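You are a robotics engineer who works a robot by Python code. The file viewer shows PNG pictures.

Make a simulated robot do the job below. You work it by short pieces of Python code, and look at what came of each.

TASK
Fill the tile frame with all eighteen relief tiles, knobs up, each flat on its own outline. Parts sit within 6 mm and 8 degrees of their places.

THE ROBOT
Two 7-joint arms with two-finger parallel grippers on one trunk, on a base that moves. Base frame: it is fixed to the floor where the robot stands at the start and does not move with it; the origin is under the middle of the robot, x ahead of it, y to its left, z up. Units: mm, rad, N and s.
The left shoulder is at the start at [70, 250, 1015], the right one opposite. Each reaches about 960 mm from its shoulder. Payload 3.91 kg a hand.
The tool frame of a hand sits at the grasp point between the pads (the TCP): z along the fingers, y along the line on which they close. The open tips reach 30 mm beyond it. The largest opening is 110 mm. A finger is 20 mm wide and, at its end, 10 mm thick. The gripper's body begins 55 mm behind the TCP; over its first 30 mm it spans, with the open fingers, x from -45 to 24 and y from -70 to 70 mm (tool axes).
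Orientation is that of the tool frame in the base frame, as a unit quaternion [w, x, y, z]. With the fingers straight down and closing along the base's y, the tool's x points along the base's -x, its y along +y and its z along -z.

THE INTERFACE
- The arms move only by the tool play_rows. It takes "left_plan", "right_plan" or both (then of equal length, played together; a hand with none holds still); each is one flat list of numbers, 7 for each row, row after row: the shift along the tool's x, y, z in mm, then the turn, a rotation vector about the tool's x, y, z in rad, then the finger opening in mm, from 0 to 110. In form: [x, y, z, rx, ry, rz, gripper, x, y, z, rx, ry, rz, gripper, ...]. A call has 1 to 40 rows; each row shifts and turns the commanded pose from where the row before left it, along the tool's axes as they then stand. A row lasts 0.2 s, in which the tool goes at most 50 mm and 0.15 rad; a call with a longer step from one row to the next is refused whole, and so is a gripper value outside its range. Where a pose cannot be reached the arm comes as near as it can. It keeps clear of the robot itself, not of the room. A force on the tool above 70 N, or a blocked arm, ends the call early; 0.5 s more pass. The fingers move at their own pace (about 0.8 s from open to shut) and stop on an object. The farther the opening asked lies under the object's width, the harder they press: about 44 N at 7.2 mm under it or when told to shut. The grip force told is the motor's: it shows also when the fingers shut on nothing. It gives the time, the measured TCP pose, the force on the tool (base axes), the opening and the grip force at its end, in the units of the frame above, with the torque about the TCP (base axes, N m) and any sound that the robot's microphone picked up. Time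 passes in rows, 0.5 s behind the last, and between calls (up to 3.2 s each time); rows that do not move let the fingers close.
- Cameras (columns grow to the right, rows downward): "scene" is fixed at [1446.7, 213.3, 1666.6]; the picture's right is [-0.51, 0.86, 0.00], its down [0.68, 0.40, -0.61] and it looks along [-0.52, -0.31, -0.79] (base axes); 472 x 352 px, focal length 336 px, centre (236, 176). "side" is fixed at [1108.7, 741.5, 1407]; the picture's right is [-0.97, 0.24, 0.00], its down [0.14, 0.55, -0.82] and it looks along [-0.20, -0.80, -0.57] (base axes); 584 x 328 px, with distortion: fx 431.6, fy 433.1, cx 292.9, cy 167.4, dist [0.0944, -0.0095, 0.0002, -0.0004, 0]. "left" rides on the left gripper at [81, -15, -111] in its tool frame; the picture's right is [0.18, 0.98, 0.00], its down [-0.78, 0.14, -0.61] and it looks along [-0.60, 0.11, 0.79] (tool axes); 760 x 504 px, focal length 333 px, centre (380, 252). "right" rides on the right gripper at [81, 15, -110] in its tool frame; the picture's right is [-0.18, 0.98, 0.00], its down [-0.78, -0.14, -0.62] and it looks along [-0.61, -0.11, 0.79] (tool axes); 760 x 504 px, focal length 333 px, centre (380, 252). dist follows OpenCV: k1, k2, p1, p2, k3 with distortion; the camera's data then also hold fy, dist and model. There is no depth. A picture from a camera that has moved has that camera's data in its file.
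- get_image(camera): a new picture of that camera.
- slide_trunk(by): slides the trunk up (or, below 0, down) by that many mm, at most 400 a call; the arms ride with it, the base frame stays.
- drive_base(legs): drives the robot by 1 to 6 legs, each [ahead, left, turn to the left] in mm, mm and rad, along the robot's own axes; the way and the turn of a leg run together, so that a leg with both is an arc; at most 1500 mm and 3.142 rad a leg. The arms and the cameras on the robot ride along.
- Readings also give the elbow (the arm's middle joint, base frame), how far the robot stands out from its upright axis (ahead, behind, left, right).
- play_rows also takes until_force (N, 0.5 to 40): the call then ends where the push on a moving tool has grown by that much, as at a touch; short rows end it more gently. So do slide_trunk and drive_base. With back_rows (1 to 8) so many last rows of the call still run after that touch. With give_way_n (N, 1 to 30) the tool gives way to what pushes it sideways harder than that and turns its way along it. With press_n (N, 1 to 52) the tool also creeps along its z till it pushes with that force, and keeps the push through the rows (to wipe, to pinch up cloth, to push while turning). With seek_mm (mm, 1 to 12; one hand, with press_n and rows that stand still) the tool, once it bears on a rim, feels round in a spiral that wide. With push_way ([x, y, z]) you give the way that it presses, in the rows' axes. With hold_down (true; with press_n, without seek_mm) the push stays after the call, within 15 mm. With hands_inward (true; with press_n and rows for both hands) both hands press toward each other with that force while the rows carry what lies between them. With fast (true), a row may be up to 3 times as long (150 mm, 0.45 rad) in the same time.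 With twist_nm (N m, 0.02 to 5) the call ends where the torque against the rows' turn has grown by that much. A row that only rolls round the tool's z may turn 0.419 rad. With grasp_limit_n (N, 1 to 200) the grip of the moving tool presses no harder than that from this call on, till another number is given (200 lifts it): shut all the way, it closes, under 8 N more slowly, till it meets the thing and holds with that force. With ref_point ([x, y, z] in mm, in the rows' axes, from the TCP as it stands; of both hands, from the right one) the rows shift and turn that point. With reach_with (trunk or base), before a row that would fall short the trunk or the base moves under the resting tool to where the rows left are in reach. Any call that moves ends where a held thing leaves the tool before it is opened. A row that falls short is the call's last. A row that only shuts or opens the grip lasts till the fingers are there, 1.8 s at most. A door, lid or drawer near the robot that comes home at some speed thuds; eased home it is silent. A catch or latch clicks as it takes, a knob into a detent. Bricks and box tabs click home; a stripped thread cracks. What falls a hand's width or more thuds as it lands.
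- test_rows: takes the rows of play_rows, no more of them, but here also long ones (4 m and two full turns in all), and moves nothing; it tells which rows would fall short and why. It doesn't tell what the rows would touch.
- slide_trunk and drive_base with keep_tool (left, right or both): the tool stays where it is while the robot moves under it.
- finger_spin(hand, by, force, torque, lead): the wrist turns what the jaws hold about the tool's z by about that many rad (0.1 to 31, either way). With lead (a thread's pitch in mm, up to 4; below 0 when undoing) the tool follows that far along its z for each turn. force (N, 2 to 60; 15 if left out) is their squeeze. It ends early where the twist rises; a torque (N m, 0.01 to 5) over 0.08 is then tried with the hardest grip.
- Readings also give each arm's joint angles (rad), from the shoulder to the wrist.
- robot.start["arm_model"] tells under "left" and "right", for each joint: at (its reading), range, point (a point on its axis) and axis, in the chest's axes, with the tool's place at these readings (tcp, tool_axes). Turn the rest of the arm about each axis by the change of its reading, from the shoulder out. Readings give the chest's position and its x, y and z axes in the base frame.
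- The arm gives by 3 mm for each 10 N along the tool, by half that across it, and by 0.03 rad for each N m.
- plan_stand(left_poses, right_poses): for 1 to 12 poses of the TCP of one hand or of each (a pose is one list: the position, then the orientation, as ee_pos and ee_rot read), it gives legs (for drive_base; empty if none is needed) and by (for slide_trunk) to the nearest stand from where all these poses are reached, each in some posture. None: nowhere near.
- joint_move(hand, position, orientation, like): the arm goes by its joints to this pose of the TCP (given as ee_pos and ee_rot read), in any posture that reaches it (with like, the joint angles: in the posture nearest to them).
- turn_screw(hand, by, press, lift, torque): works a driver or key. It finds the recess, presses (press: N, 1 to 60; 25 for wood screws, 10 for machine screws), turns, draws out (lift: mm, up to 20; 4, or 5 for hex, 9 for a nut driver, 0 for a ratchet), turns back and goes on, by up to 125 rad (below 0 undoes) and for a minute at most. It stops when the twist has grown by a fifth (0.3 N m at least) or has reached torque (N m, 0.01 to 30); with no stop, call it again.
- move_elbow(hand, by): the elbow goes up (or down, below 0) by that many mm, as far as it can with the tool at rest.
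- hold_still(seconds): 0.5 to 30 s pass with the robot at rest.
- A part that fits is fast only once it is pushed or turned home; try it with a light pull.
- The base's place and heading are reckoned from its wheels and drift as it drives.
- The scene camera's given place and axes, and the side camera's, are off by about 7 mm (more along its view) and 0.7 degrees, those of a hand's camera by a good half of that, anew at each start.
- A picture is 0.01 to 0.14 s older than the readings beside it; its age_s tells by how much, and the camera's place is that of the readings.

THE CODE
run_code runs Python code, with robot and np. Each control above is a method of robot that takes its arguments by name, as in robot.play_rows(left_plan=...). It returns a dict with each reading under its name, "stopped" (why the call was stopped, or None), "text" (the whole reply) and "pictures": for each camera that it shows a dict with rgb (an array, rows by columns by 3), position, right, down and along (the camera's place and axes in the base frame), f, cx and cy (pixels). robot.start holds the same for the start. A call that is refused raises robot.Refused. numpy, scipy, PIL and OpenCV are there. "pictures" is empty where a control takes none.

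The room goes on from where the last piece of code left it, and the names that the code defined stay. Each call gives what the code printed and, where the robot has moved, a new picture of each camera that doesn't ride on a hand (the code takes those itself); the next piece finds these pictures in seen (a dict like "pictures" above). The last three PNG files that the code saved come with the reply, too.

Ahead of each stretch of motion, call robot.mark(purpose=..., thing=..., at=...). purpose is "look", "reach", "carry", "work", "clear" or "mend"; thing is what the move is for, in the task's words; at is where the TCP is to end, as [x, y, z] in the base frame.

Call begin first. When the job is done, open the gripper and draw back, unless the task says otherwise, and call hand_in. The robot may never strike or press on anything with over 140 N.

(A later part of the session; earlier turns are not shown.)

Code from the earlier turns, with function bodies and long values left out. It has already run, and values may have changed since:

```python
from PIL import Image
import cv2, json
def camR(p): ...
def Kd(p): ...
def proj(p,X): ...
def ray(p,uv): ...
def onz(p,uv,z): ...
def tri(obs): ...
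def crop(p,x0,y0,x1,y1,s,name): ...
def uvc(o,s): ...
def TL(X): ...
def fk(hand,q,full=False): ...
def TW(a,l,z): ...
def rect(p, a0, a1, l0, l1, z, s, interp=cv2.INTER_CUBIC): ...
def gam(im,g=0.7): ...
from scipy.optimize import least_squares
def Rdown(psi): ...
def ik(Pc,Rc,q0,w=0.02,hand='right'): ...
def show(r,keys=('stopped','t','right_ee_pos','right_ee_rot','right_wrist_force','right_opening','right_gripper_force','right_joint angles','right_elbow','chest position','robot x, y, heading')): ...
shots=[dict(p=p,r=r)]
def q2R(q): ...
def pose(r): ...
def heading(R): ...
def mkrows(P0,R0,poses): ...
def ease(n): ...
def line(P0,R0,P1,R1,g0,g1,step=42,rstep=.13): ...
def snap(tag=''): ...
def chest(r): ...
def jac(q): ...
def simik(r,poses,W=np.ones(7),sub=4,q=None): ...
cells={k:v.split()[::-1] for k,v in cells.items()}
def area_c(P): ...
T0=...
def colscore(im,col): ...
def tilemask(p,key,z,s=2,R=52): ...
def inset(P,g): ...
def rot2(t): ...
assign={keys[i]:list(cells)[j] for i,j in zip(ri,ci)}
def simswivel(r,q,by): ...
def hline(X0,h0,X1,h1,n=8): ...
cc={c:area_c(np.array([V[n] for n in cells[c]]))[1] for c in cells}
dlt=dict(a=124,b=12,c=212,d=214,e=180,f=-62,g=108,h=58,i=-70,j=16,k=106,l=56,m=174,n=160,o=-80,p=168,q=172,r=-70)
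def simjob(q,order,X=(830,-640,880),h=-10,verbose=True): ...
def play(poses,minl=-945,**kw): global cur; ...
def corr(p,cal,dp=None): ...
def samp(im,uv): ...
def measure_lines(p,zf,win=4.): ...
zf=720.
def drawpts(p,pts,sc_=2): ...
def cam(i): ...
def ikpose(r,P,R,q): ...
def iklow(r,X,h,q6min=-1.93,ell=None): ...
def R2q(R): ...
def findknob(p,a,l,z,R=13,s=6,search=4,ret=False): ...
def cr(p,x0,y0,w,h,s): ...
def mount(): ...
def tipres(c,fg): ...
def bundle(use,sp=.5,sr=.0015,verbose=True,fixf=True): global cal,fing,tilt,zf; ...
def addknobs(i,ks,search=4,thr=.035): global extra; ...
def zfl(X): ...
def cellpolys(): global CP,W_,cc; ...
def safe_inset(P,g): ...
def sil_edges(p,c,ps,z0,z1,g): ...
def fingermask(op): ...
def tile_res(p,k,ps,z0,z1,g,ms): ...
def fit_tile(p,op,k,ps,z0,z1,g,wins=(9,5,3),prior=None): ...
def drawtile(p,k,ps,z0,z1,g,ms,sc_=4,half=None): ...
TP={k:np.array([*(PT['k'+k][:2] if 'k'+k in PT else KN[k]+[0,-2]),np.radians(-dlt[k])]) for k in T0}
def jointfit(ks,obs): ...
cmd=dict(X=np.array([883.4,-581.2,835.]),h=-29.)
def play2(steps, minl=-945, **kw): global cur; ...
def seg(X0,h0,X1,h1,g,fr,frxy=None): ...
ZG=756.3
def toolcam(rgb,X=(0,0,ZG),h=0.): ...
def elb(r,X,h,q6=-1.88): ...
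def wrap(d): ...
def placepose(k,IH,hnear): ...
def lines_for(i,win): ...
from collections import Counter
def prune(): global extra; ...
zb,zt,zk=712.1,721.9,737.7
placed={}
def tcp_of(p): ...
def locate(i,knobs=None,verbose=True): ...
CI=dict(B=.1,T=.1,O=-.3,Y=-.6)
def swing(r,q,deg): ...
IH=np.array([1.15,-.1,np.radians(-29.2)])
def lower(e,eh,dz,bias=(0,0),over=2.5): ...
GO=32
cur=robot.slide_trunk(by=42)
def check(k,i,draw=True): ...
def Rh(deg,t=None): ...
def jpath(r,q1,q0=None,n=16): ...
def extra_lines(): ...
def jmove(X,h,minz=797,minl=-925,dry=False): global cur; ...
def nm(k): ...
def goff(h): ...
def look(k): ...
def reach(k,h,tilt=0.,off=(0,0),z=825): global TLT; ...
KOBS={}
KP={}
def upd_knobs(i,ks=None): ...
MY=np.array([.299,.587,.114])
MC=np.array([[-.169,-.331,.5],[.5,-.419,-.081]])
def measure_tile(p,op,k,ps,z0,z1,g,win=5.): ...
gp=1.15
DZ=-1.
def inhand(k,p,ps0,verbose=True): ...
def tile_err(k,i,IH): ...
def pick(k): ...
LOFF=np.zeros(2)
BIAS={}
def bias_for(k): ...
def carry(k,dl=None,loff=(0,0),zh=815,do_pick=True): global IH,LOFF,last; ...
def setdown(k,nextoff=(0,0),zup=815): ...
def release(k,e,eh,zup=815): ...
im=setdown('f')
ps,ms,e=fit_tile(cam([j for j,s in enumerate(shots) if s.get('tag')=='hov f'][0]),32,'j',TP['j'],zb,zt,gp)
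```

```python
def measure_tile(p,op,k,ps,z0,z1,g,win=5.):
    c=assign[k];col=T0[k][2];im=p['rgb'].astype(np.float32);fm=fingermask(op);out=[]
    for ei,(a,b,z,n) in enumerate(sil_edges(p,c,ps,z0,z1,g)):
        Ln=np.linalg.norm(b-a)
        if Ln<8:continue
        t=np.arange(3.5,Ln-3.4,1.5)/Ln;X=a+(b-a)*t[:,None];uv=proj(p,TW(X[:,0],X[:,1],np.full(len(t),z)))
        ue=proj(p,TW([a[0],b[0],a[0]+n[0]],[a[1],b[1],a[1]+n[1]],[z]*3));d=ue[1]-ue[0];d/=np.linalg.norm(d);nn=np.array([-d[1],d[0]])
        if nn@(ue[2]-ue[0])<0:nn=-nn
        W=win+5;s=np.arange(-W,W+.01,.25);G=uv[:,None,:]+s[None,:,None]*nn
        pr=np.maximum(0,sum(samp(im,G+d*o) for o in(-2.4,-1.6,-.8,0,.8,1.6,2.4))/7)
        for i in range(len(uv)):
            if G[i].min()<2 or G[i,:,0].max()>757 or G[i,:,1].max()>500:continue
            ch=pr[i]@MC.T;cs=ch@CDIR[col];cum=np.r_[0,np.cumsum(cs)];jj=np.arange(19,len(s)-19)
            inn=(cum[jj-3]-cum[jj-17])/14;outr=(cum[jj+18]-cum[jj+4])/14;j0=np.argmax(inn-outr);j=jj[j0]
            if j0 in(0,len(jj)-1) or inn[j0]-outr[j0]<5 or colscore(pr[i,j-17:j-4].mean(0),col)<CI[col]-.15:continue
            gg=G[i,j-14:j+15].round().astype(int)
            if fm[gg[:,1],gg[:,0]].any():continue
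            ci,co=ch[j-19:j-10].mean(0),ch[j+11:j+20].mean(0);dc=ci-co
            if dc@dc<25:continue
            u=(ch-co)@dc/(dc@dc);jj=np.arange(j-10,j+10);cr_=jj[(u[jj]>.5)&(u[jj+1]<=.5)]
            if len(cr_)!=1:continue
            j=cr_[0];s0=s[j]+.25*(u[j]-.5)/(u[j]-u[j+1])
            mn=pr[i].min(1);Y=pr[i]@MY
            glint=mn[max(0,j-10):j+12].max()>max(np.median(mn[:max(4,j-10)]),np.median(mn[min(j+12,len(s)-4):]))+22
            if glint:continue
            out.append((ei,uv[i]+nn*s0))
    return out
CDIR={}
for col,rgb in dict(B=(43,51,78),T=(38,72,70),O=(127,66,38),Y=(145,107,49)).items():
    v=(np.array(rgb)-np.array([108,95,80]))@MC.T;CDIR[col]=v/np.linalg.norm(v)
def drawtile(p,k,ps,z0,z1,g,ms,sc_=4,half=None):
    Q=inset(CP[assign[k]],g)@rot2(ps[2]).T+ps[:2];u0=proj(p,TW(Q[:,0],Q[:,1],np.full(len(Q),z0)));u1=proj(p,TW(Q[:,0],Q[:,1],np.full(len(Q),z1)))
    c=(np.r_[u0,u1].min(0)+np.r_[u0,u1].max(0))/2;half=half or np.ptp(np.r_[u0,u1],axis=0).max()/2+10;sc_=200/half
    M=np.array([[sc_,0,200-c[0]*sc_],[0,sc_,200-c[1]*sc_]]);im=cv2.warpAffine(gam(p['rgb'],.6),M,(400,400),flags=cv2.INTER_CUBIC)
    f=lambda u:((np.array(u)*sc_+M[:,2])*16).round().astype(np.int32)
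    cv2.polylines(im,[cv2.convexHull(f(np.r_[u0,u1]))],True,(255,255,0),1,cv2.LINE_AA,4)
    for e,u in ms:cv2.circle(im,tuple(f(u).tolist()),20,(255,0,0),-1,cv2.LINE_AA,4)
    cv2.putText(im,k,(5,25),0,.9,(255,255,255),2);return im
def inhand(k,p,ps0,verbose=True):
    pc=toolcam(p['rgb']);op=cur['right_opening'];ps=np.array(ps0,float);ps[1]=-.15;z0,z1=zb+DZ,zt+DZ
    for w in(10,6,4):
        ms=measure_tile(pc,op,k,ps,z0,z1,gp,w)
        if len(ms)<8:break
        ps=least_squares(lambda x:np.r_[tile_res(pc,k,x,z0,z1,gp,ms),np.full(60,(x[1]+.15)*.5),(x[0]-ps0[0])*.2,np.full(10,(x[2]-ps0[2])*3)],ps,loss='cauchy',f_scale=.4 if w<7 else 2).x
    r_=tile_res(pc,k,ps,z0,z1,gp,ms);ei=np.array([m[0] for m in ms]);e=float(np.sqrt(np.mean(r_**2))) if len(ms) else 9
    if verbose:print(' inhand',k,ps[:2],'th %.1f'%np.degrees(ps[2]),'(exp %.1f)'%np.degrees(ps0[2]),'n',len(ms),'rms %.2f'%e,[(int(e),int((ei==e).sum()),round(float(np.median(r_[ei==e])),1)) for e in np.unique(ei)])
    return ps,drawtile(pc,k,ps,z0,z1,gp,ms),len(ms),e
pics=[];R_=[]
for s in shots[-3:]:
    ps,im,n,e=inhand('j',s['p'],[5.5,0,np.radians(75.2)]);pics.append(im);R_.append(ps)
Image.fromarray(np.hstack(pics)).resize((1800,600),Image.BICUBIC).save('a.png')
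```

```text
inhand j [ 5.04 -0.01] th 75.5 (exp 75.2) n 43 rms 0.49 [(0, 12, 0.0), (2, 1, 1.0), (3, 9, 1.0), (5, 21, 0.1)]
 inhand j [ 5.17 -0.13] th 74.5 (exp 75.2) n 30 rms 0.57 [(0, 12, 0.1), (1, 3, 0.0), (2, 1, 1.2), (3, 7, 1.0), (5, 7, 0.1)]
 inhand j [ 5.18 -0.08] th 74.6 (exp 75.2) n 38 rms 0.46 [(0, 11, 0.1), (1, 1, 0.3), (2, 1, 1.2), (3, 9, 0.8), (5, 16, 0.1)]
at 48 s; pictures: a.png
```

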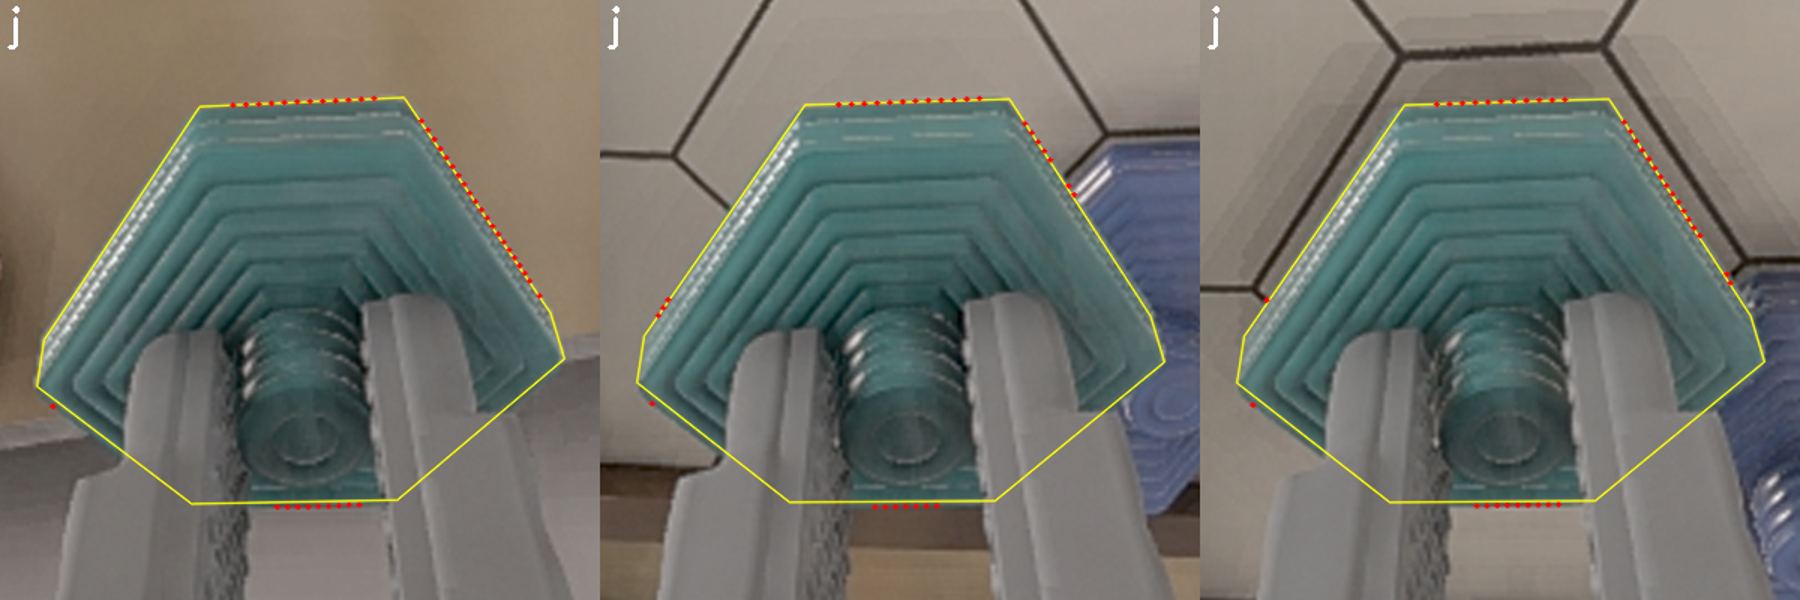

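```python
tags=[s.get('tag') for s in shots];print(list(enumerate(tags)))
def onboard(k,i): return ('held '+k not in tags) or i<tags.index('held '+k)
def tileset(i):
    out=[]
    for k in T0:
        if not onboard(k,i):continue
        p=cam(i);X=TW(*TP[k][:2],zt);u=proj(p,X)[0];v=X-p['position']
        if v@p['along']>60 and 40<u[0]<720 and 25<u[1]<290 and np.hypot(v[0],v[1])<1.25*abs(v[2]):out.append(k)
    return out
for k in 'onmlkra':
    for i in(1,2,3):
        if k in tileset(i):
            ps,ms,e=fit_tile(cam(i),shots[i]['r']['right_opening'],k,TP[k],zb,zt,gp)
            if len(ms)>50 and e<.8:TP[k]=ps
    print(k,TP[k][:2],np.degrees(TP[k][2]))
def heldmask(i):
    t=tags[i] or '';fm=fingermask(shots[i]['r']['right_opening'])
    if t.split(' ')[0] in('held','place','low','down'): cv2.ellipse(fm,(385,195),(105,80),0,0,360,1,-1)
    return fm
extra=[];PT={}
for i in range(len(shots)):
    fm=heldmask(i);p=cam(i)
    for k in tileset(i):
        X0=np.r_[TP[k][:2],zk];u=proj(p,TW(*X0))[0].astype(int)
        if i<2 or fm[u[1]-8:u[1]+8,u[0]-8:u[0]+8].any():continue
        X,s_,r_=findknob(p,*X0,R=12,search=3.5)
        if s_>.04: extra.append((i,'k'+k,proj(p,TW(*X))[0]));PT.setdefault('k'+k,X)
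prune();print(Counter(e[1] for e in extra))
import time;t=time.time();bundle(list(range(len(shots))),sp=.6,verbose=False);print(time.time()-t)
print({k:v.round(1).tolist() for k,v in PT.items()})
tilt=np.zeros(2);cellpolys()
obs=[]
for i in range(2,len(shots)):
    fm=heldmask(i)
    for k in tileset(i):
        ps,ms,e=fit_tile(cam(i),shots[i]['r']['right_opening'],k,TP[k],zb,zt,gp,wins=(6,4));ms=[m for m in ms if not fm[int(m[1][1]),int(m[1][0])]]
        if len(ms)>30 and e<.9:obs.append((k,i,ms))
cn=Counter(o[0] for o in obs);print(cn)
for k in cn:
    if cn[k]>=3: print(k,T0[k][2],end=' ');jointfit([k],obs)
ks=[k for k in cn if cn[k]>=2];res=jointfit(ks,obs)
for k in ks:
    if 'k'+k in PT: print(k,(PT['k'+k][:2]-TP[k][:2]).round(1),PT['k'+k][2].round(1),end=' | ')
```

```text
[(0, None), (1, 'over1'), (2, 'over2'), (3, 'hov h'), (4, 'held h'), (5, 'place h'), (6, 'low h'), (7, 'down h'), (8, 'rel h'), (9, 'hov f'), (10, 'held f'), (11, 'place f'), (12, 'low f'), (13, 'down f'), (14, 'rel f'), (15, 'hov j'), (16, 'held j'), (17, 'place j'), (18, 'low j')]
o [ 984.4 -484.3] 80.0
n [ 984.89 -583.96] -160.3732878534654
m [ 982.4 -674.3] -174.0
l [ 984.72 -764.83] -54.831384257234276
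k [ 982.46 -856.1 ] -107.21719167682804
r [ 594.59 -497.82] 71.19667775803495
a [ 588.4 -942.3] -124.0
Counter({'kf': 4, 'kb': 4, 'kd': 4, 'ke': 3, 'ko': 2, 'ki': 2, 'kc': 2, 'kg': 2})
cal [-4.37 -1.95  8.89] [ 0.05 -0.06  0.16] 0.0 sd [0.17 0.46 0.65] [0.04 0.06 0.05] zf 718.4 +-0.8 tilt [-0.96  0.32] fing [ 9.78  0.58 30.23] cost 71.6
21.086360216140747
{'kf': [883.0, -766.0, 736.1], 'ke': [882.8, -857.1, 736.0], 'kp': [784.5, -498.7, 737.7], 'ko': [1012.2, -478.6, 705.5], 'ki': [887.7, -490.5, 727.7], 'kh': [884.1, -583.6, 737.7], 'kc': [780.4, -939.7, 739.1], 'kb': [688.6, -941.1, 736.7], 'kg': [878.1, -680.4, 749.3], 'kd': [882.2, -947.3, 737.1], 'kj': [982.2, -946.9, 737.7]}
Counter({'c': 4, 'b': 4, 'd': 4, 'n': 3, 'i': 3, 'g': 3, 'e': 3, 'h': 2, 'm': 2, 'p': 1, 'l': 1, 'f': 1, 'j': 1})
n B [708.27 720.43   1.54] rms 0.6824548517498558 [0.78 1.45 0.76]
i B [709.32 723.42   1.81] rms 0.19579901481747314 [2.27 4.96 1.  ]
g T [709.15 720.96   1.52] rms 0.4945560315555016 [1.58 1.22 0.53]
e T [708.8  719.9    1.27] rms 0.24907097782792015 [1.05 0.85 0.37]
c O [711.87 722.74   1.6 ] rms 0.6802797352562632 [0.49 0.41 0.21]
b O [710.4  721.7    1.25] rms 0.11946464859821741 [3.65 1.6  0.83]
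d O [712.19 722.65   1.47] rms 0.4372850622057393 [0.67 0.48 0.24]
[710.97 721.74   1.32] rms 0.5899778368176284 [0.38 0.33 0.11]
i [2.7 1.9] 727.7 | h [-0.3  0.1] 737.7 | g [-5.7 -5. ] 749.3 | e [-0.7 -0.3] 736.0 | c [-3.1  1.9] 739.1 | b [-0.4  0.4] 736.7 | d [-1.1  0.5] 737.1 |
at 48 s; pictures: none, as the robot has not moved
```

```python
zb,zt,gp,zk,DZ=710.5,721.8,1.35,736.4,0.
for k,t_,x0,th,ii in(('h',0,1.1,-29.2,(5,6)),('f',0,1,62.3,(10,11,12)),('j',10,5.1,75.2,(16,17,18))):
    TLT=t_
    for i in ii[:2]:
        ps,im,n,e=inhand(k,shots[i]['p'],[x0,0,np.radians(th)])
TLT=10.
def retri():
    zkf=zk+zf-zb
    for k in KOBS:
        f=lambda x:np.r_[np.concatenate([(proj(cam(j),TW(*x))[0]-u)/.6 for j,u in KOBS[k]]),(x[2]-zkf)/.7]
        KP[k]=least_squares(f,KP[k],loss='soft_l1').x
retri()
def check(k,i,draw=True):
    op=shots[i]['r']['right_opening'];z0=zf
    ps,ms,e=fit_tile(cam(i),op,k,placed[k],z0,z0+zt-zb,gp,wins=(6,4))
    X,s_,r_=findknob(cam(i),*ps[:2],zk+z0-zb,search=4)
    print(' placed',k,'off',ps[:2]-cc[assign[k]],'%.1f deg'%np.degrees(ps[2]),'n',len(ms),'rms %.2f'%e,'knob off',X[:2]-cc[assign[k]],round(s_,3))
    return ps,X,s_,drawtile(cam(i),k,ps,z0,z0+zt-zb,gp,ms)
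placed['h']=check('h',8)[0];placed['f']=check('f',14)[0];check('h',17)
R_=[inhand('j',shots[i]['p'],[5.1,0,np.radians(75.2)],False)[0] for i in(16,17,18)];IH=np.mean(R_,0);IH[2]=np.radians(75.1);print(IH)
locate(18,KP);last=tile_err('j',18,IH)
```

```text
inhand h [ 1.45 -0.06] th -29.3 (exp -29.2) n 60 rms 0.15 [(1, 16, -0.0), (2, 34, -0.0), (4, 10, -0.3)]
 inhand h [1.42 0.02] th -29.2 (exp -29.2) n 56 rms 0.19 [(1, 1, -0.1), (2, 34, -0.0), (3, 5, -0.4), (4, 15, -0.2), (5, 1, -0.6)]
 inhand f [ 1.21 -0.24] th 62.4 (exp 62.3) n 45 rms 0.42 [(0, 9, 0.2), (1, 7, 0.8), (3, 29, 0.0)]
 inhand f [ 1.28 -0.22] th 62.5 (exp 62.3) n 45 rms 0.42 [(0, 10, 0.1), (1, 8, 1.0), (3, 27, 0.0)]
 inhand j [5.05 0.02] th 75.8 (exp 75.2) n 44 rms 0.15 [(0, 12, -0.1), (2, 1, 0.2), (3, 9, 0.0), (5, 22, 0.2)]
 inhand j [ 5.22 -0.11] th 74.6 (exp 75.2) n 32 rms 0.17 [(0, 12, -0.0), (1, 3, 0.0), (2, 1, 0.5), (3, 7, -0.0), (5, 9, 0.2)]
 placed h off [0.47 0.22] 0.1 deg n 104 rms 0.16 knob off [-0.53  1.22] 0.05
 placed f off [ 1.4  -2.88] 0.4 deg n 79 rms 1.05 knob off [ 0.4  -0.28] 0.058
 placed h off [ 0.2  -0.38] 0.0 deg n 48 rms 0.24 knob off [ 0.4  -0.38] 0.018
[ 5.13 -0.05  1.31]
 locate 170 line pts on 12 edges; knobs [] dp [0.33 0.02 0.18] [ 0.73 -1.59 -2.48] cost 3.9
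 tcp seen [ 648.42 -767.83  778.63] tilt [ 0.02 -0.08] | tile err [-1.07  2.35] -0.76 deg bottom above floor 14.4
at 48 s; pictures: none, as the robot has not moved
```

```python
placed['f'][:2]=cc[1]+[.5,-.5]
im=setdown('j')
im2=reach('b',-88,10.,off=(0,15))
Image.fromarray(np.hstack([im,im2])).save('a.png')
```

```text
rows dt 1.9 stop stopped in row 6 (right hand): the force on the tool changed by as much as was asked; the commanded pose now lies on the row's line, as far along as the tool got | tcp [ 647.4 -771.1  762.6] h -75.5 cmd [ 647.8 -771.5  761.6] F [0.5, -0.8, 0.0] open 16.4 33.0 | elbow [ 300. -890.  954.] pred [ 301. -895.  958.]
 locate 118 line pts on 8 edges; knobs [] dp [-0.13  0.44  1.48] [-0.49 -0.92  0.49] cost 4.3
 tcp seen [ 648.48 -769.72  763.41] tilt [-0.04 -0.03] | tile err [-1.02  0.51] -0.27 deg bottom above floor -0.8
 rows dt 1.7 stop None | tcp [ 647.5 -770.3  816.6] h -75.3 cmd [ 647.4 -771.1  815. ] F [0.5, 0.2, -0.4] open 32.3 0.1 | elbow [ 303. -902.  961.] pred [ 308. -903.  965.]
 locate 142 line pts on 10 edges; knobs [] dp [1.72 0.25 0.63] [-0.15 -3.32 -0.67] cost 6.2
 placed j off [-1.68  1.05] -1.0 deg n 84 rms 0.33 knob off [-2.08  1.45] 0.048
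 jm dt 1.3 stop None | tcp [ 689.6 -923.   825.4] cmd [ 688.9 -922.3  825. ] h -88.1 open 32.3 | elbow [ 317. -910.  972.] dq 0.02 sag 817.0 hand l -961.0
 look b [ 687.59 -941.53] th -11.7 n 109 rms 0.29 knob [ 686.61 -940.89] 0.053 knob in tile [-1.09  0.43] [(0, 21, 0.4), (1, 25, -0.2), (2, 30, 0.2), (3, 33, -0.0)]
at 53 s; pictures: scene, side, r.png, a.png
```

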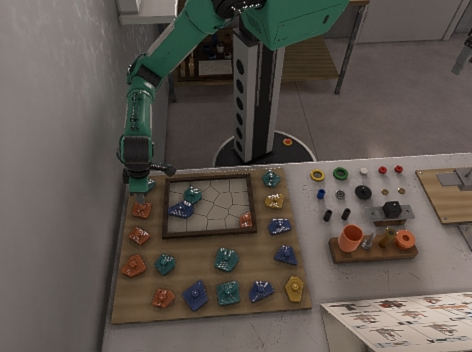

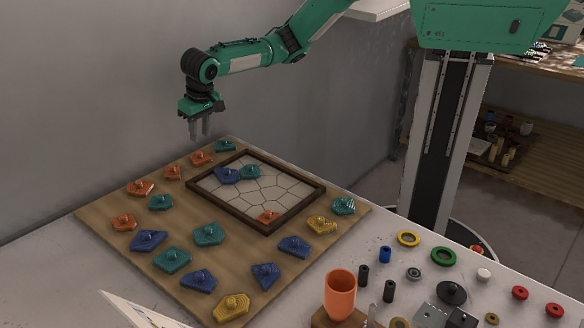

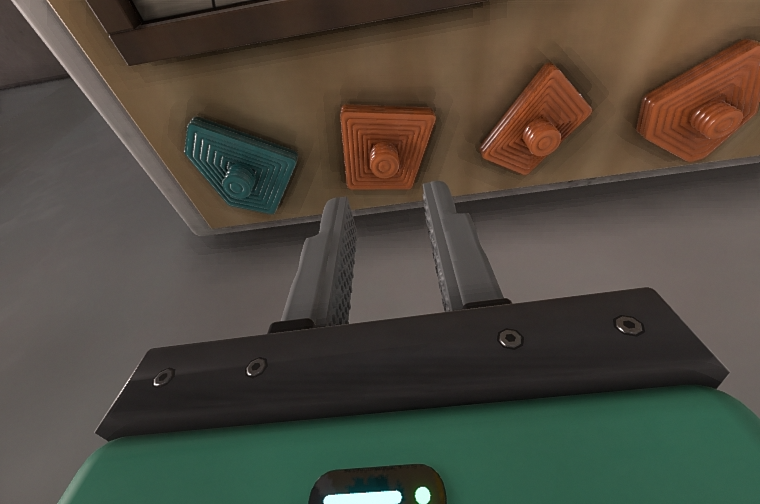

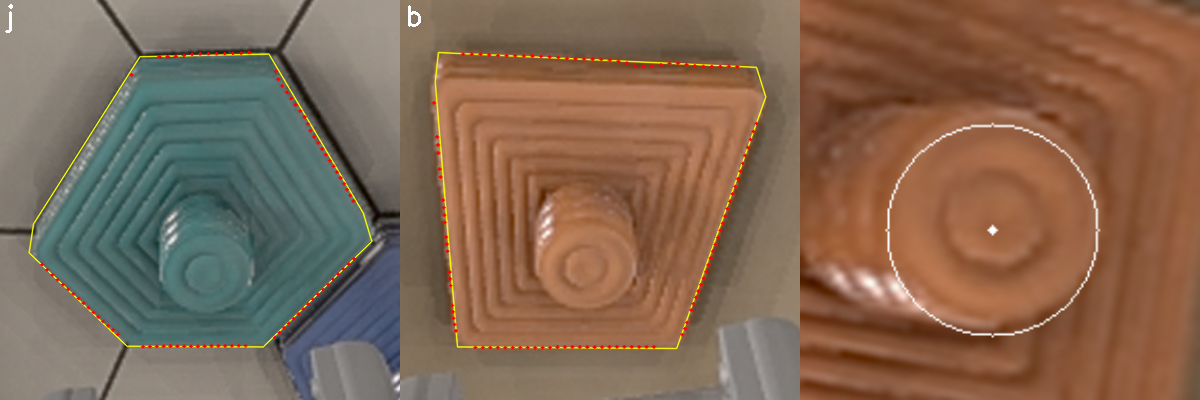

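```python
owner={c:k for k,c in assign.items()}
def nbr(c,v0,v1):
    for c2,vs in cells.items():
        if c2!=c and v0 in vs and v1 in vs:return c2
def room(k):
    c=assign[k];vs=cells[c];P=CP[c];out=[]
    for i in range(len(vs)):
        a,b=P[i],P[(i+1)%len(P)];Ln=np.linalg.norm(b-a);d=(b-a)/Ln;n=np.array([d[1],-d[0]]);c2=nbr(c,vs[i],vs[(i+1)%len(vs)])
        for X in(a+d*min(2,Ln/2),b-d*min(2,Ln/2)):
            if c2 is None:dd,w,ty=-.4,1,'wall'
            elif owner[c2] in placed:
                ps=placed[owner[c2]];r=X+cc[c]-cc[c2];dd=n@(ps[:2]-cc[c2]+ps[2]*np.array([-r[1],r[0]]));w,ty=1,owner[c2]
            else:dd,w,ty=0,.8,None
            out.append((n,X,dd,w*min(1,Ln/20),ty))
    return out
def bias_for(k):
    Rm=room(k);A=np.array([n*w for n,X,dd,w,ty in Rm]);b=np.array([dd*w for n,X,dd,w,ty in Rm])
    return np.linalg.lstsq(A,b,rcond=None)[0]+BIAS.get(k,0)
def gaps(k,e,eh):
    g={}
    for n,X,dd,w,ty in room(k):
        if ty is None:continue
        v=(2*gp+dd if ty!='wall' else gp+.4)-n@(e+np.radians(eh)*np.array([-X[1],X[0]]));g[ty]=round(min(g.get(ty,9),float(v)),1)
    return g
carry('b',loff=(0,20));print(bias_for('b'),gaps('b',last[0],last[1]))
```

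```text
rows dt 3.1 stop None | tcp [ 685.8 -918.3  818.9] h -88.3 cmd [ 687.4 -917.3  820. ] F [-0.6, -0.9, -1.4] open 16.3 44.0 | elbow [ 316. -909.  970.] pred [ 316. -909.  969.]
 inhand b [ 5.2  -0.18] th 76.9 (exp 76.3) n 66 rms 0.27 [(0, 14, 0.2), (1, 9, 0.4), (2, 10, 0.5), (3, 33, 0.1)]
 jm dt 2.5 stop None | tcp [ 669.6 -607.4  814.8] cmd [ 668.7 -607.1  815. ] h -76.9 open 16.3 | elbow [ 489. -906. 1002.] dq 0.03 sag 817.0 hand l -957.0
 inhand b [ 5.14 -0.17] th 76.9 (exp 76.9) n 64 rms 0.21 [(0, 13, 0.2), (1, 8, 0.2), (2, 10, 0.4), (3, 33, 0.1)]
 locate 115 line pts on 11 edges; knobs [('f', [0.9, -0.5])] dp [1.05 0.42 0.32] [-0.47 -0.91 -0.45] cost 5.5
 tcp seen [ 668.75 -606.14  815.31] tilt [-0.1   0.05] | tile err [-0.06  1.  ] -0.04 deg bottom above floor 51.1
 rows dt 1.0 stop None | tcp [ 668.4 -608.1  778.2] h -76.9 cmd [ 668.8 -608.1  777.9] F [-0.1, -0.2, -0.6] open 16.3 44.1 | elbow [ 481. -901.  990.] pred [ 481. -901.  993.]
 inhand b [ 5.23 -0.18] th 77.0 (exp 76.9) n 66 rms 0.25 [(0, 14, 0.2), (1, 9, 0.3), (2, 10, 0.5), (3, 33, 0.1)]
 locate 87 line pts on 11 edges; knobs [] dp [ 1.26  0.2  -0.8 ] [ 0.2  -1.11  0.21] cost 4.2
 tcp seen [ 668.41 -607.86  778.03] tilt [-0.13  0.09] | tile err [-0.42 -0.69] -0.03 deg bottom above floor 13.8
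[-0.02 -0.24] {'wall': 2.4}
at 60 s; pictures: scene, side, r.png, a.png
```

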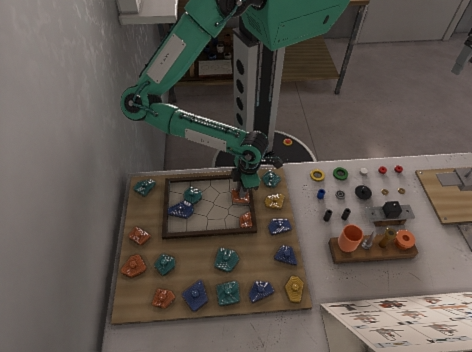

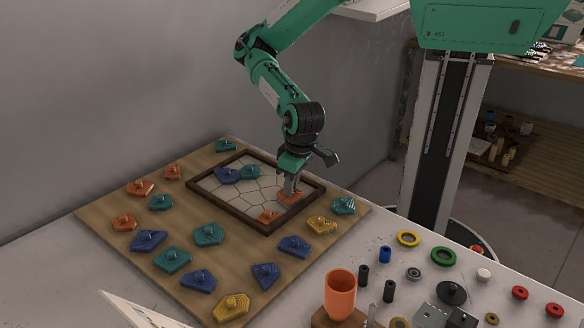

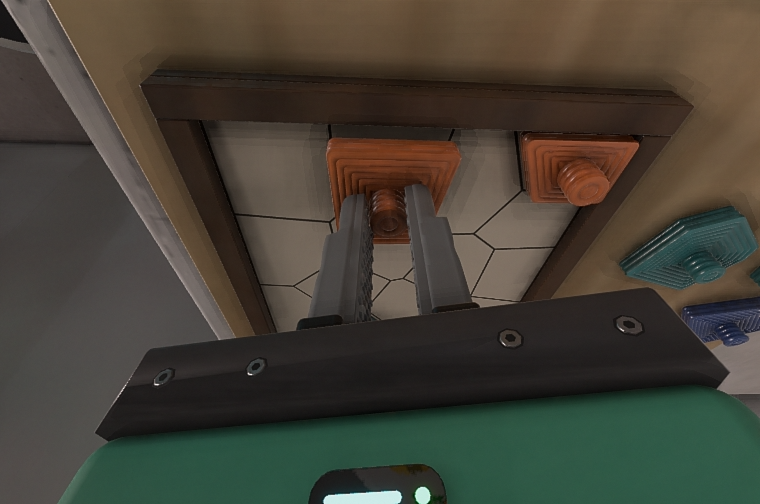

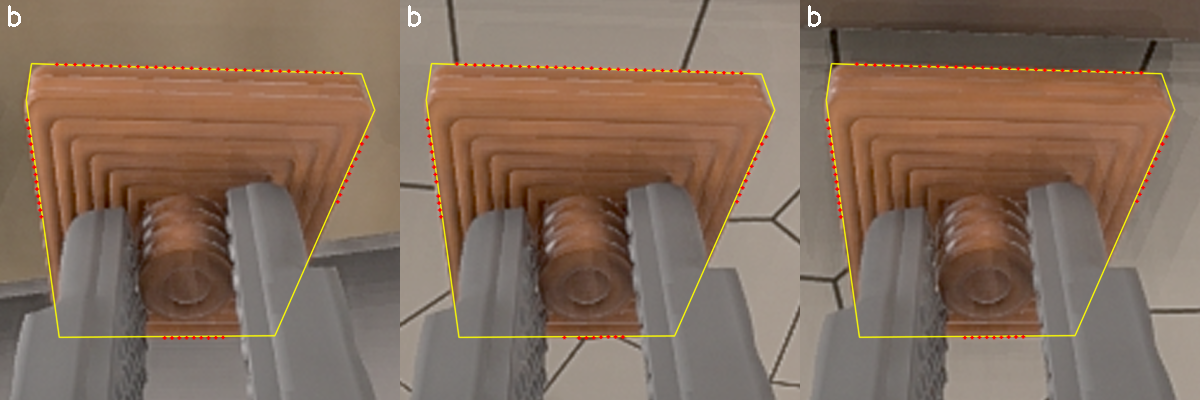

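```python
def release(k,e,eh,zup=815):
    X=cmd['X'];h=cmd['h'];Xu=np.r_[X[:2],zup]
    robot.mark(purpose='clear',thing=nm(k),at=[float(x) for x in TW(*Xu)])
    play2([(X,h,GO)]+seg(X,h,Xu,h,GO,[.12,.45,.85,1]),minl=-955)
    snap('rel '+k);i=len(shots)-1;locate(i,KP);p0_=placed[k]=np.r_[cc[assign[k]]+e,np.radians(eh)]
    ps,X,s_,im=check(k,i)
    placed[k]=(ps+p0_)/2 if np.abs(ps-p0_)[:2].max()<1.2 else p0_
    if np.abs(ps-p0_)[:2].max()>=1.2:print('  !! fit after release differs')
    upd_knobs(i);return im
def nxt(k,k2,h,tilt=0.,off=(0,0),z=825):
    im=setdown(k);Image.fromarray(im).save('a.png')
    im2=reach(k2,h,tilt,off,z);Image.fromarray(np.hstack([im,im2[:,:400]])).save('a.png')
ib=[j for j,s in enumerate(shots) if s.get('tag')=='hov b'][0]
for k in 'acd':
    ps,ms,e=fit_tile(cam(ib),32,k,TP[k],zb,zt,gp,wins=(12,8,4));print(k,ps[:2],np.degrees(ps[2]),len(ms),e);TP[k]=ps
nxt('b','d',-98,10.,(0,15))
```

```text
a [ 592.98 -941.05] -122.40890871358894 91 0.12852938875597775
c [ 782.53 -941.2 ] -216.1081099324721 80 0.20305666718258483
d [ 882.63 -946.64] -214.16270737881112 83 0.526858486278017
 rows dt 1.9 stop stopped in row 6 (right hand): the force on the tool changed by as much as was asked; the commanded pose now lies on the row's line, as far along as the tool got | tcp [ 668.7 -607.6  763.4] h -76.9 cmd [ 669.2 -607.7  761.6] F [0.3, 0.6, -0.2] open 16.3 44.4 | elbow [ 476. -895.  985.] pred [ 477. -897.  987.]
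 locate 77 line pts on 9 edges; knobs [] dp [-0.07  0.03 -1.14] [ 0.06 -0.79  0.07] cost 3.0
 tcp seen [ 669.85 -606.29  764.27] tilt [-0.16  0.16] | tile err [0.99 0.93] -0.11 deg bottom above floor 0.1
 rows dt 1.7 stop None | tcp [ 669.1 -608.   814.8] h -76.9 cmd [ 668.7 -607.6  815. ] F [0.1, -0.5, 0.1] open 32.2 0.1 | elbow [ 486. -904. 1000.] pred [ 489. -904. 1000.]
 locate 128 line pts on 12 edges; knobs [('f', [0.6, -0.4])] dp [ 0.9   0.72 -1.23] [ 0.18 -0.26  1.94] cost 6.4
 placed b off [0.98 0.5 ] -0.3 deg n 85 rms 0.36 knob off [0.78 0.9 ] 0.057
 jm dt 2.1 stop None | tcp [ 883.5 -928.3  824. ] cmd [ 883.2 -927.4  825. ] h -97.9 open 32.2 | elbow [ 521. -849.  968.] dq 0.02 sag 817.0 hand l -968.0
 look d [ 881.69 -947.07] th -213.7 n 102 rms 0.36 knob [ 881.23 -946.64] 0.054 knob in tile [ 0.62 -0.11] [(0, 26, -0.2), (2, 13, -0.0), (3, 24, -0.5), (5, 28, -0.1), (6, 11, -0.1)]
at 65 s; pictures: scene, side, r.png, a.png
```

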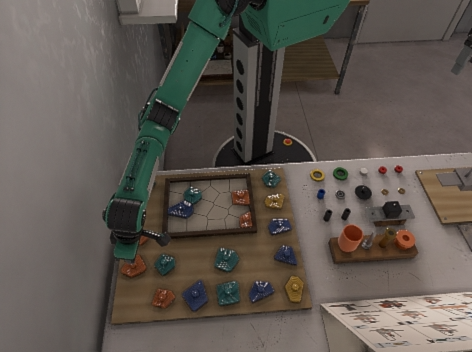

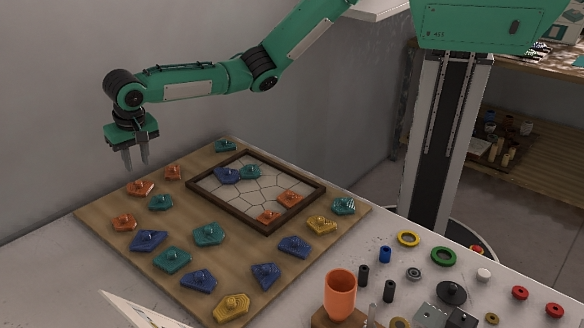

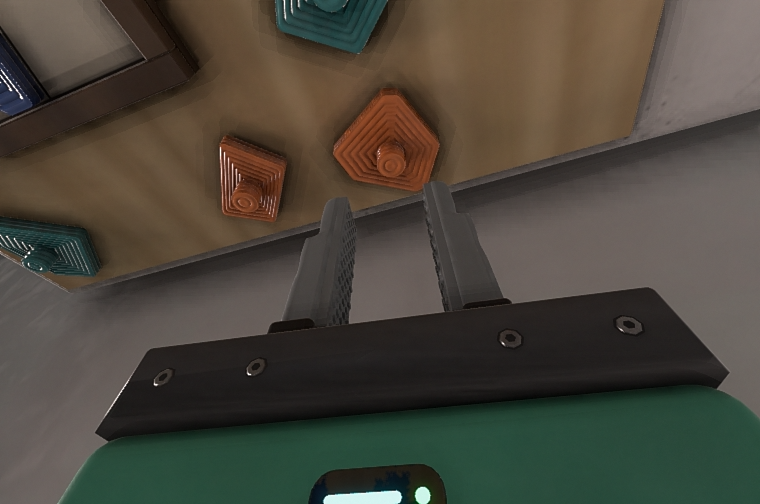

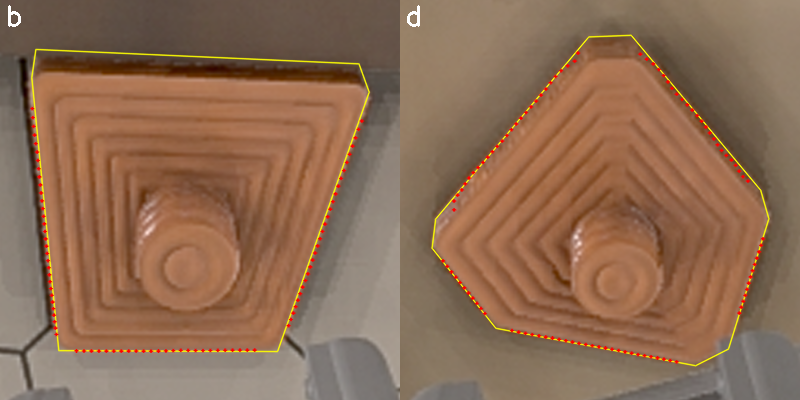

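```python
def carry(k,dl=None,loff=(0,0),zh=815,do_pick=True):
    global IH,LOFF,last
    LOFF=np.array(loff,float);h0=cmd['h']
    if do_pick: pick(k);snap('held '+k)
    exp=np.array([.7-(rot2(-np.radians(h0))@goff(h0))[0],-.15,np.radians(wrap(np.degrees(TP[k][2])-h0))])
    IH,im1,n,e=inhand(k,shots[-1]['p'],exp)
    if n<12 or e>.8 or abs(IH[2]-exp[2])>.2: Image.fromarray(im1).save('a.png');raise RuntimeError('in-hand fit')
    XY,hp=placepose(k,IH,h0+(dlt[k] if dl is None else dl));b=bias_for(k)
    robot.mark(purpose='carry',thing=nm(k),at=[float(x) for x in TW(*XY,ZG+zf-zb)])
    jmove((*(XY+b),zh),hp);p=snap('place '+k);i=len(shots)-1
    IHb,im2,n2,e2=inhand(k,p,IH)
    if n2>=15 and e2<.5: IH=(IH*n+IHb*n2)/(n+n2)
    locate(i,KP);e,eh,dz=tile_err(k,i,IH)
    if np.abs(e).max()>4 or abs(eh)>3: raise RuntimeError('large offset')
    X1=np.r_[cmd['X'][:2]-(e-b)*.8,cmd['X'][2]-dz+15];ep=e-(e-b)*.8;ehp=eh*.2
    play2(seg(cmd['X'],cmd['h'],X1,cmd['h']-eh*.8,10,[.35,.8,1],[.6,1,1]))
    p=snap('low '+k);i=len(shots)-1;IHc,im3,n3,e3=inhand(k,p,IH);locate(i,KP);e,eh,dz=tile_err(k,i,IH)
    last=(.6*e+.4*ep,.6*eh+.4*ehp,dz);print(' aim',b,'gaps now',gaps(k,e,eh),'gaps at aim',gaps(k,b,0))
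    Image.fromarray(np.hstack([im1,im3])).save('a.png')
carry('d',loff=(0,20))
```

```text
rows dt 3.0 stop None | tcp [ 882.9 -923.5  818.7] h -97.9 cmd [ 882.3 -922.9  820. ] F [0.4, -0.1, -0.6] open 16.8 28.7 | elbow [ 519. -842.  963.] pred [ 521. -846.  964.]
 inhand d [ 6.64 -0.18] th -115.8 (exp -115.7) n 56 rms 0.13 [(0, 10, 0.2), (3, 24, 0.1), (5, 19, 0.1), (6, 3, 0.1)]
 jm dt 3.8 stop None | tcp [ 675.5 -673.9  815.7] cmd [ 675.  -673.7  815. ] h 115.7 open 16.8 | elbow [ 370. -899.  961.] dq 0.04 sag 810.0 hand l -964.0
 inhand d [ 6.51 -0.15] th -115.6 (exp -115.8) n 54 rms 0.10 [(3, 23, 0.0), (5, 28, -0.0), (6, 3, 0.4)]
 locate 224 line pts on 16 edges; knobs [] dp [ 0.25 -1.02 -0.75] [-0.77  0.86 -0.72] cost 6.6
 tcp seen [ 675.64 -674.39  815.07] tilt [-0.14  0.27] | tile err [ 0.45 -0.23] 0.07 deg bottom above floor 50.9
 rows dt 0.9 stop None | tcp [ 674.4 -674.3  780.5] h 115.6 cmd [ 674.6 -673.2  779.1] F [0.7, 0.7, -0.2] open 16.8 28.7 | elbow [ 367. -894.  956.] pred [ 367. -891.  952.]
 inhand d [ 6.44 -0.15] th -115.7 (exp -115.7) n 53 rms 0.08 [(3, 22, 0.1), (5, 28, 0.0), (6, 3, 0.2)]
 locate 203 line pts on 16 edges; knobs [] dp [ 0.81 -1.5  -1.13] [0.09 1.7  1.09] cost 10.0
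 tcp seen [ 675.1  -674.09  779.44] tilt [-0.1   0.26] | tile err [-0.04  0.07] -0.07 deg bottom above floor 15.3
 aim [-0.07  0.34] gaps now {'b': 3.3} gaps at aim {'b': 3.0}
at 73 s; pictures: scene, side, r.png, a.png
```

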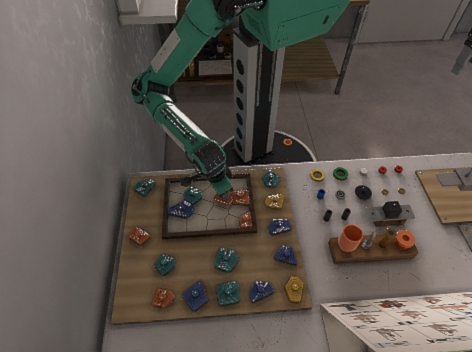

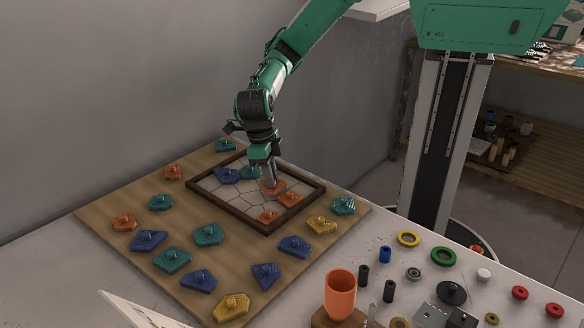

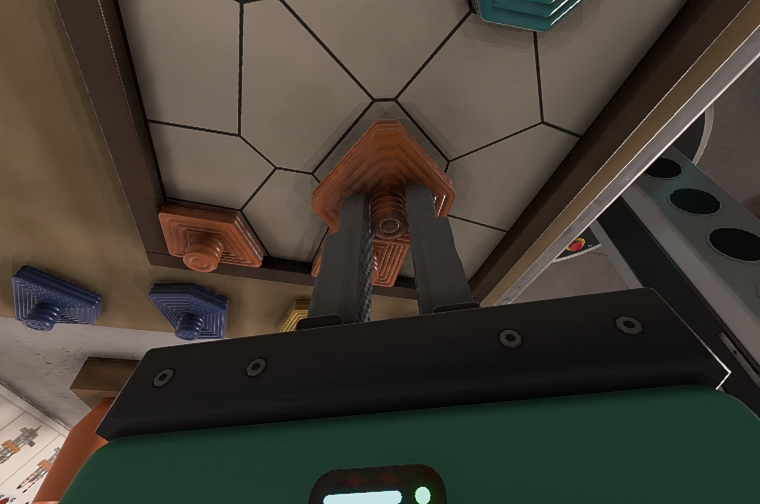

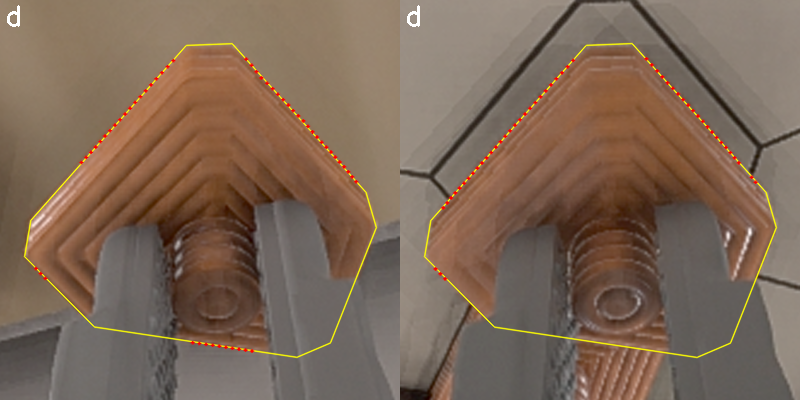

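```python
ih=tags.index('hov f')
for k in 'mnlge':
    ps,ms,e=fit_tile(cam(ih),32,k,TP[k],zb,zt,gp,wins=(9,6,4));print(k,ps[:2],np.degrees(ps[2]),len(ms),e)
    if len(ms)>30 and e<.8:TP[k]=ps
nxt('d','m',106)
```

```text
m [ 982.64 -675.05] -173.9676016719501 42 0.13989304856479623
n [ 983.08 -584.21] -160.23553774211743 94 0.6319840679774092
l [ 983.   -765.84] -55.66959996106318 92 0.24376994811157843
g [ 883.54 -675.47] -107.41668703763219 101 0.6876887077582094
e [ 883.33 -856.93] -181.18777071102411 63 0.1433834141398521
 rows dt 1.9 stop stopped in row 6 (right hand): the force on the tool changed by as much as was asked; the commanded pose now lies on the row's line, as far along as the tool got | tcp [ 675.1 -673.7  764.2] h 115.6 cmd [ 674.6 -673.   761.3] F [0.0, -0.1, -1.0] open 16.8 28.5 | elbow [ 366. -890.  948.] pred [ 366. -888.  950.]
 locate 174 line pts on 12 edges; knobs [] dp [-0.71 -1.84  0.24] [-0.    0.87  1.25] cost 8.0
 tcp seen [ 675.72 -674.04  763.75] tilt [-0.08  0.29] | tile err [0.59 0.15] -0.07 deg bottom above floor -0.4
 rows dt 1.7 stop None | tcp [ 673.8 -674.   815. ] h 115.6 cmd [ 675.1 -673.7  815. ] F [-0.2, 0.1, 0.4] open 31.6 0.1 | elbow [ 377. -901.  962.] pred [ 375. -900.  961.]
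 locate 165 line pts on 11 edges; knobs [] dp [ 0.48 -1.57 -0.43] [-1.13 -0.22  0.8 ] cost 5.5
 placed d off [0.66 0.02] 0.4 deg n 99 rms 0.43 knob off [-0.14  0.02] 0.039
 jm dt 2.7 stop None | tcp [ 983.8 -675.2  824.9] cmd [ 982.6 -675.   825. ] h 105.9 open 31.6 | elbow [ 616. -720.  971.] dq 0.02 sag 797.0 hand l -840.0
 look m [ 986.02 -673.76] th -172.8 n 69 rms 0.66 knob [ 985.24 -673.65] 0.051 knob in tile [ 0.76 -0.21] [(0, 6, 0.3), (1, 22, -0.0), (3, 9, 0.1), (4, 32, -0.7)]
at 79 s; pictures: scene, side, r.png, a.png
```

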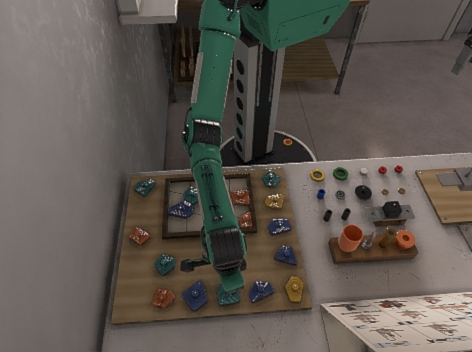

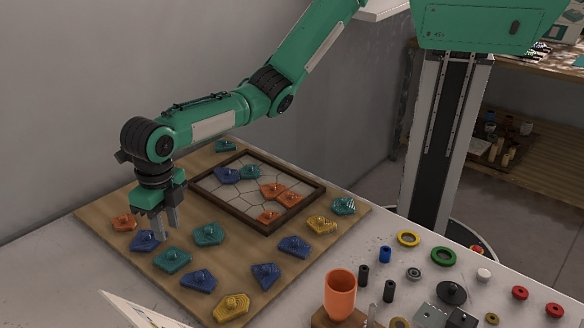

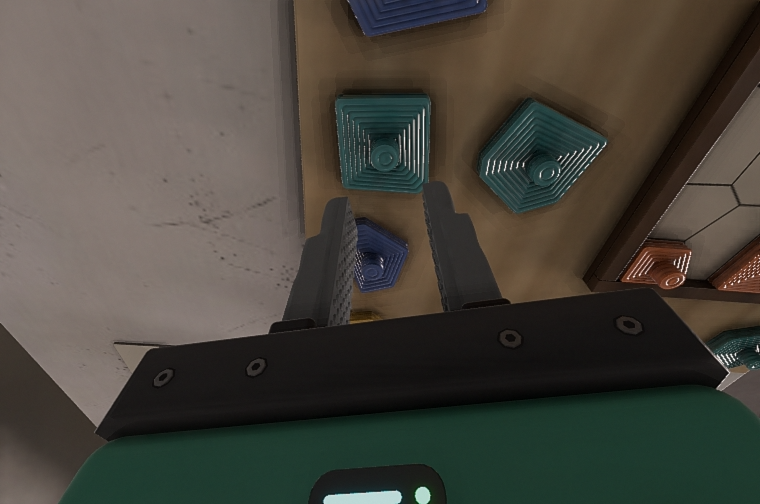

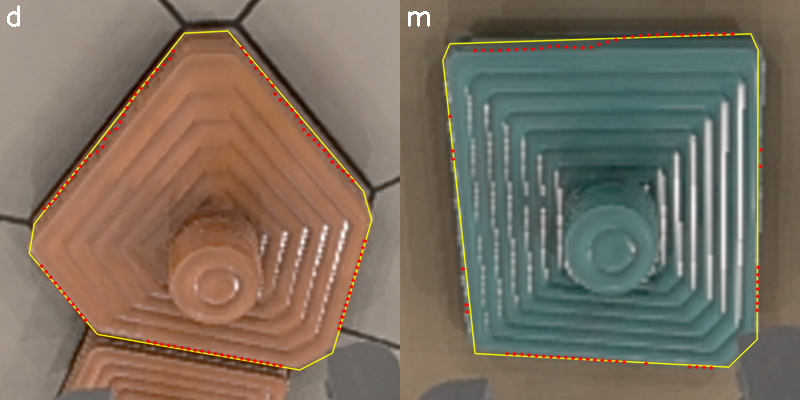

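```python
TP['m']=np.array([985.4,-674.3,np.radians(-173.8)]);carry('m',dl=-186)
```

```text
rows dt 3.2 stop None | tcp [ 984.6 -674.   819.3] h 105.9 cmd [ 985.4 -674.3  820. ] F [-0.3, -0.8, -0.8] open 16.5 31.1 | elbow [ 615. -722.  974.] pred [ 617. -720.  972.]
 inhand m [ 0.07 -0.15] th 80.0 (exp 80.2) n 39 rms 0.07 [(0, 3, 0.2), (3, 4, 0.1), (4, 32, -0.0)]
 jm dt 5.0 stop None | tcp [ 615.3 -615.8  815.1] cmd [ 615.3 -616.1  815. ] h -80.2 open 16.5 | elbow [ 373. -892.  956.] dq 0.03 sag 798.0 hand l -808.0
 inhand m [ 0.11 -0.17] th 79.9 (exp 80.0) n 39 rms 0.07 [(0, 2, 0.2), (1, 8, 0.1), (4, 29, 0.0)]
 locate 138 line pts on 11 edges; knobs [('f', [-1.5, -0.2]), ('b', [-1.0, -0.1])] dp [ 0.45 -0.49 -0.79] [-0.02 -0.9   0.05] cost 6.9
 tcp seen [ 615.98 -615.34  815.19] tilt [-0.07  0.  ] | tile err [1.27 0.52] -0.23 deg bottom above floor 51.0
 rows dt 1.1 stop None | tcp [ 614.9 -616.2  779.6] h -79.7 cmd [ 614.9 -616.7  779. ] F [-0.5, 0.3, -1.1] open 16.5 30.7 | elbow [ 361. -887.  950.] pred [ 363. -891.  951.]
 inhand m [ 0.1 -0.2] th 79.9 (exp 80.0) n 48 rms 0.10 [(0, 6, 0.1), (1, 10, 0.1), (4, 32, 0.0)]
 locate 83 line pts on 7 edges; knobs [('b', [-1.4, -0.3])] dp [ 2.2  -0.42 -0.01] [-0.51 -0.88  0.75] cost 6.9
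 tcp seen [ 615.69 -615.88  779.62] tilt [-0.19 -0.03] | tile err [ 0.88 -0.05] 0.27 deg bottom above floor 15.4
 aim [ 0.7  -0.24] gaps now {'wall': 1.7, 'd': 2.4, 'b': 2.6} gaps at aim {'wall': 2.0, 'd': 2.4, 'b': 2.9}
at 89 s; pictures: scene, side, r.png, a.png
```

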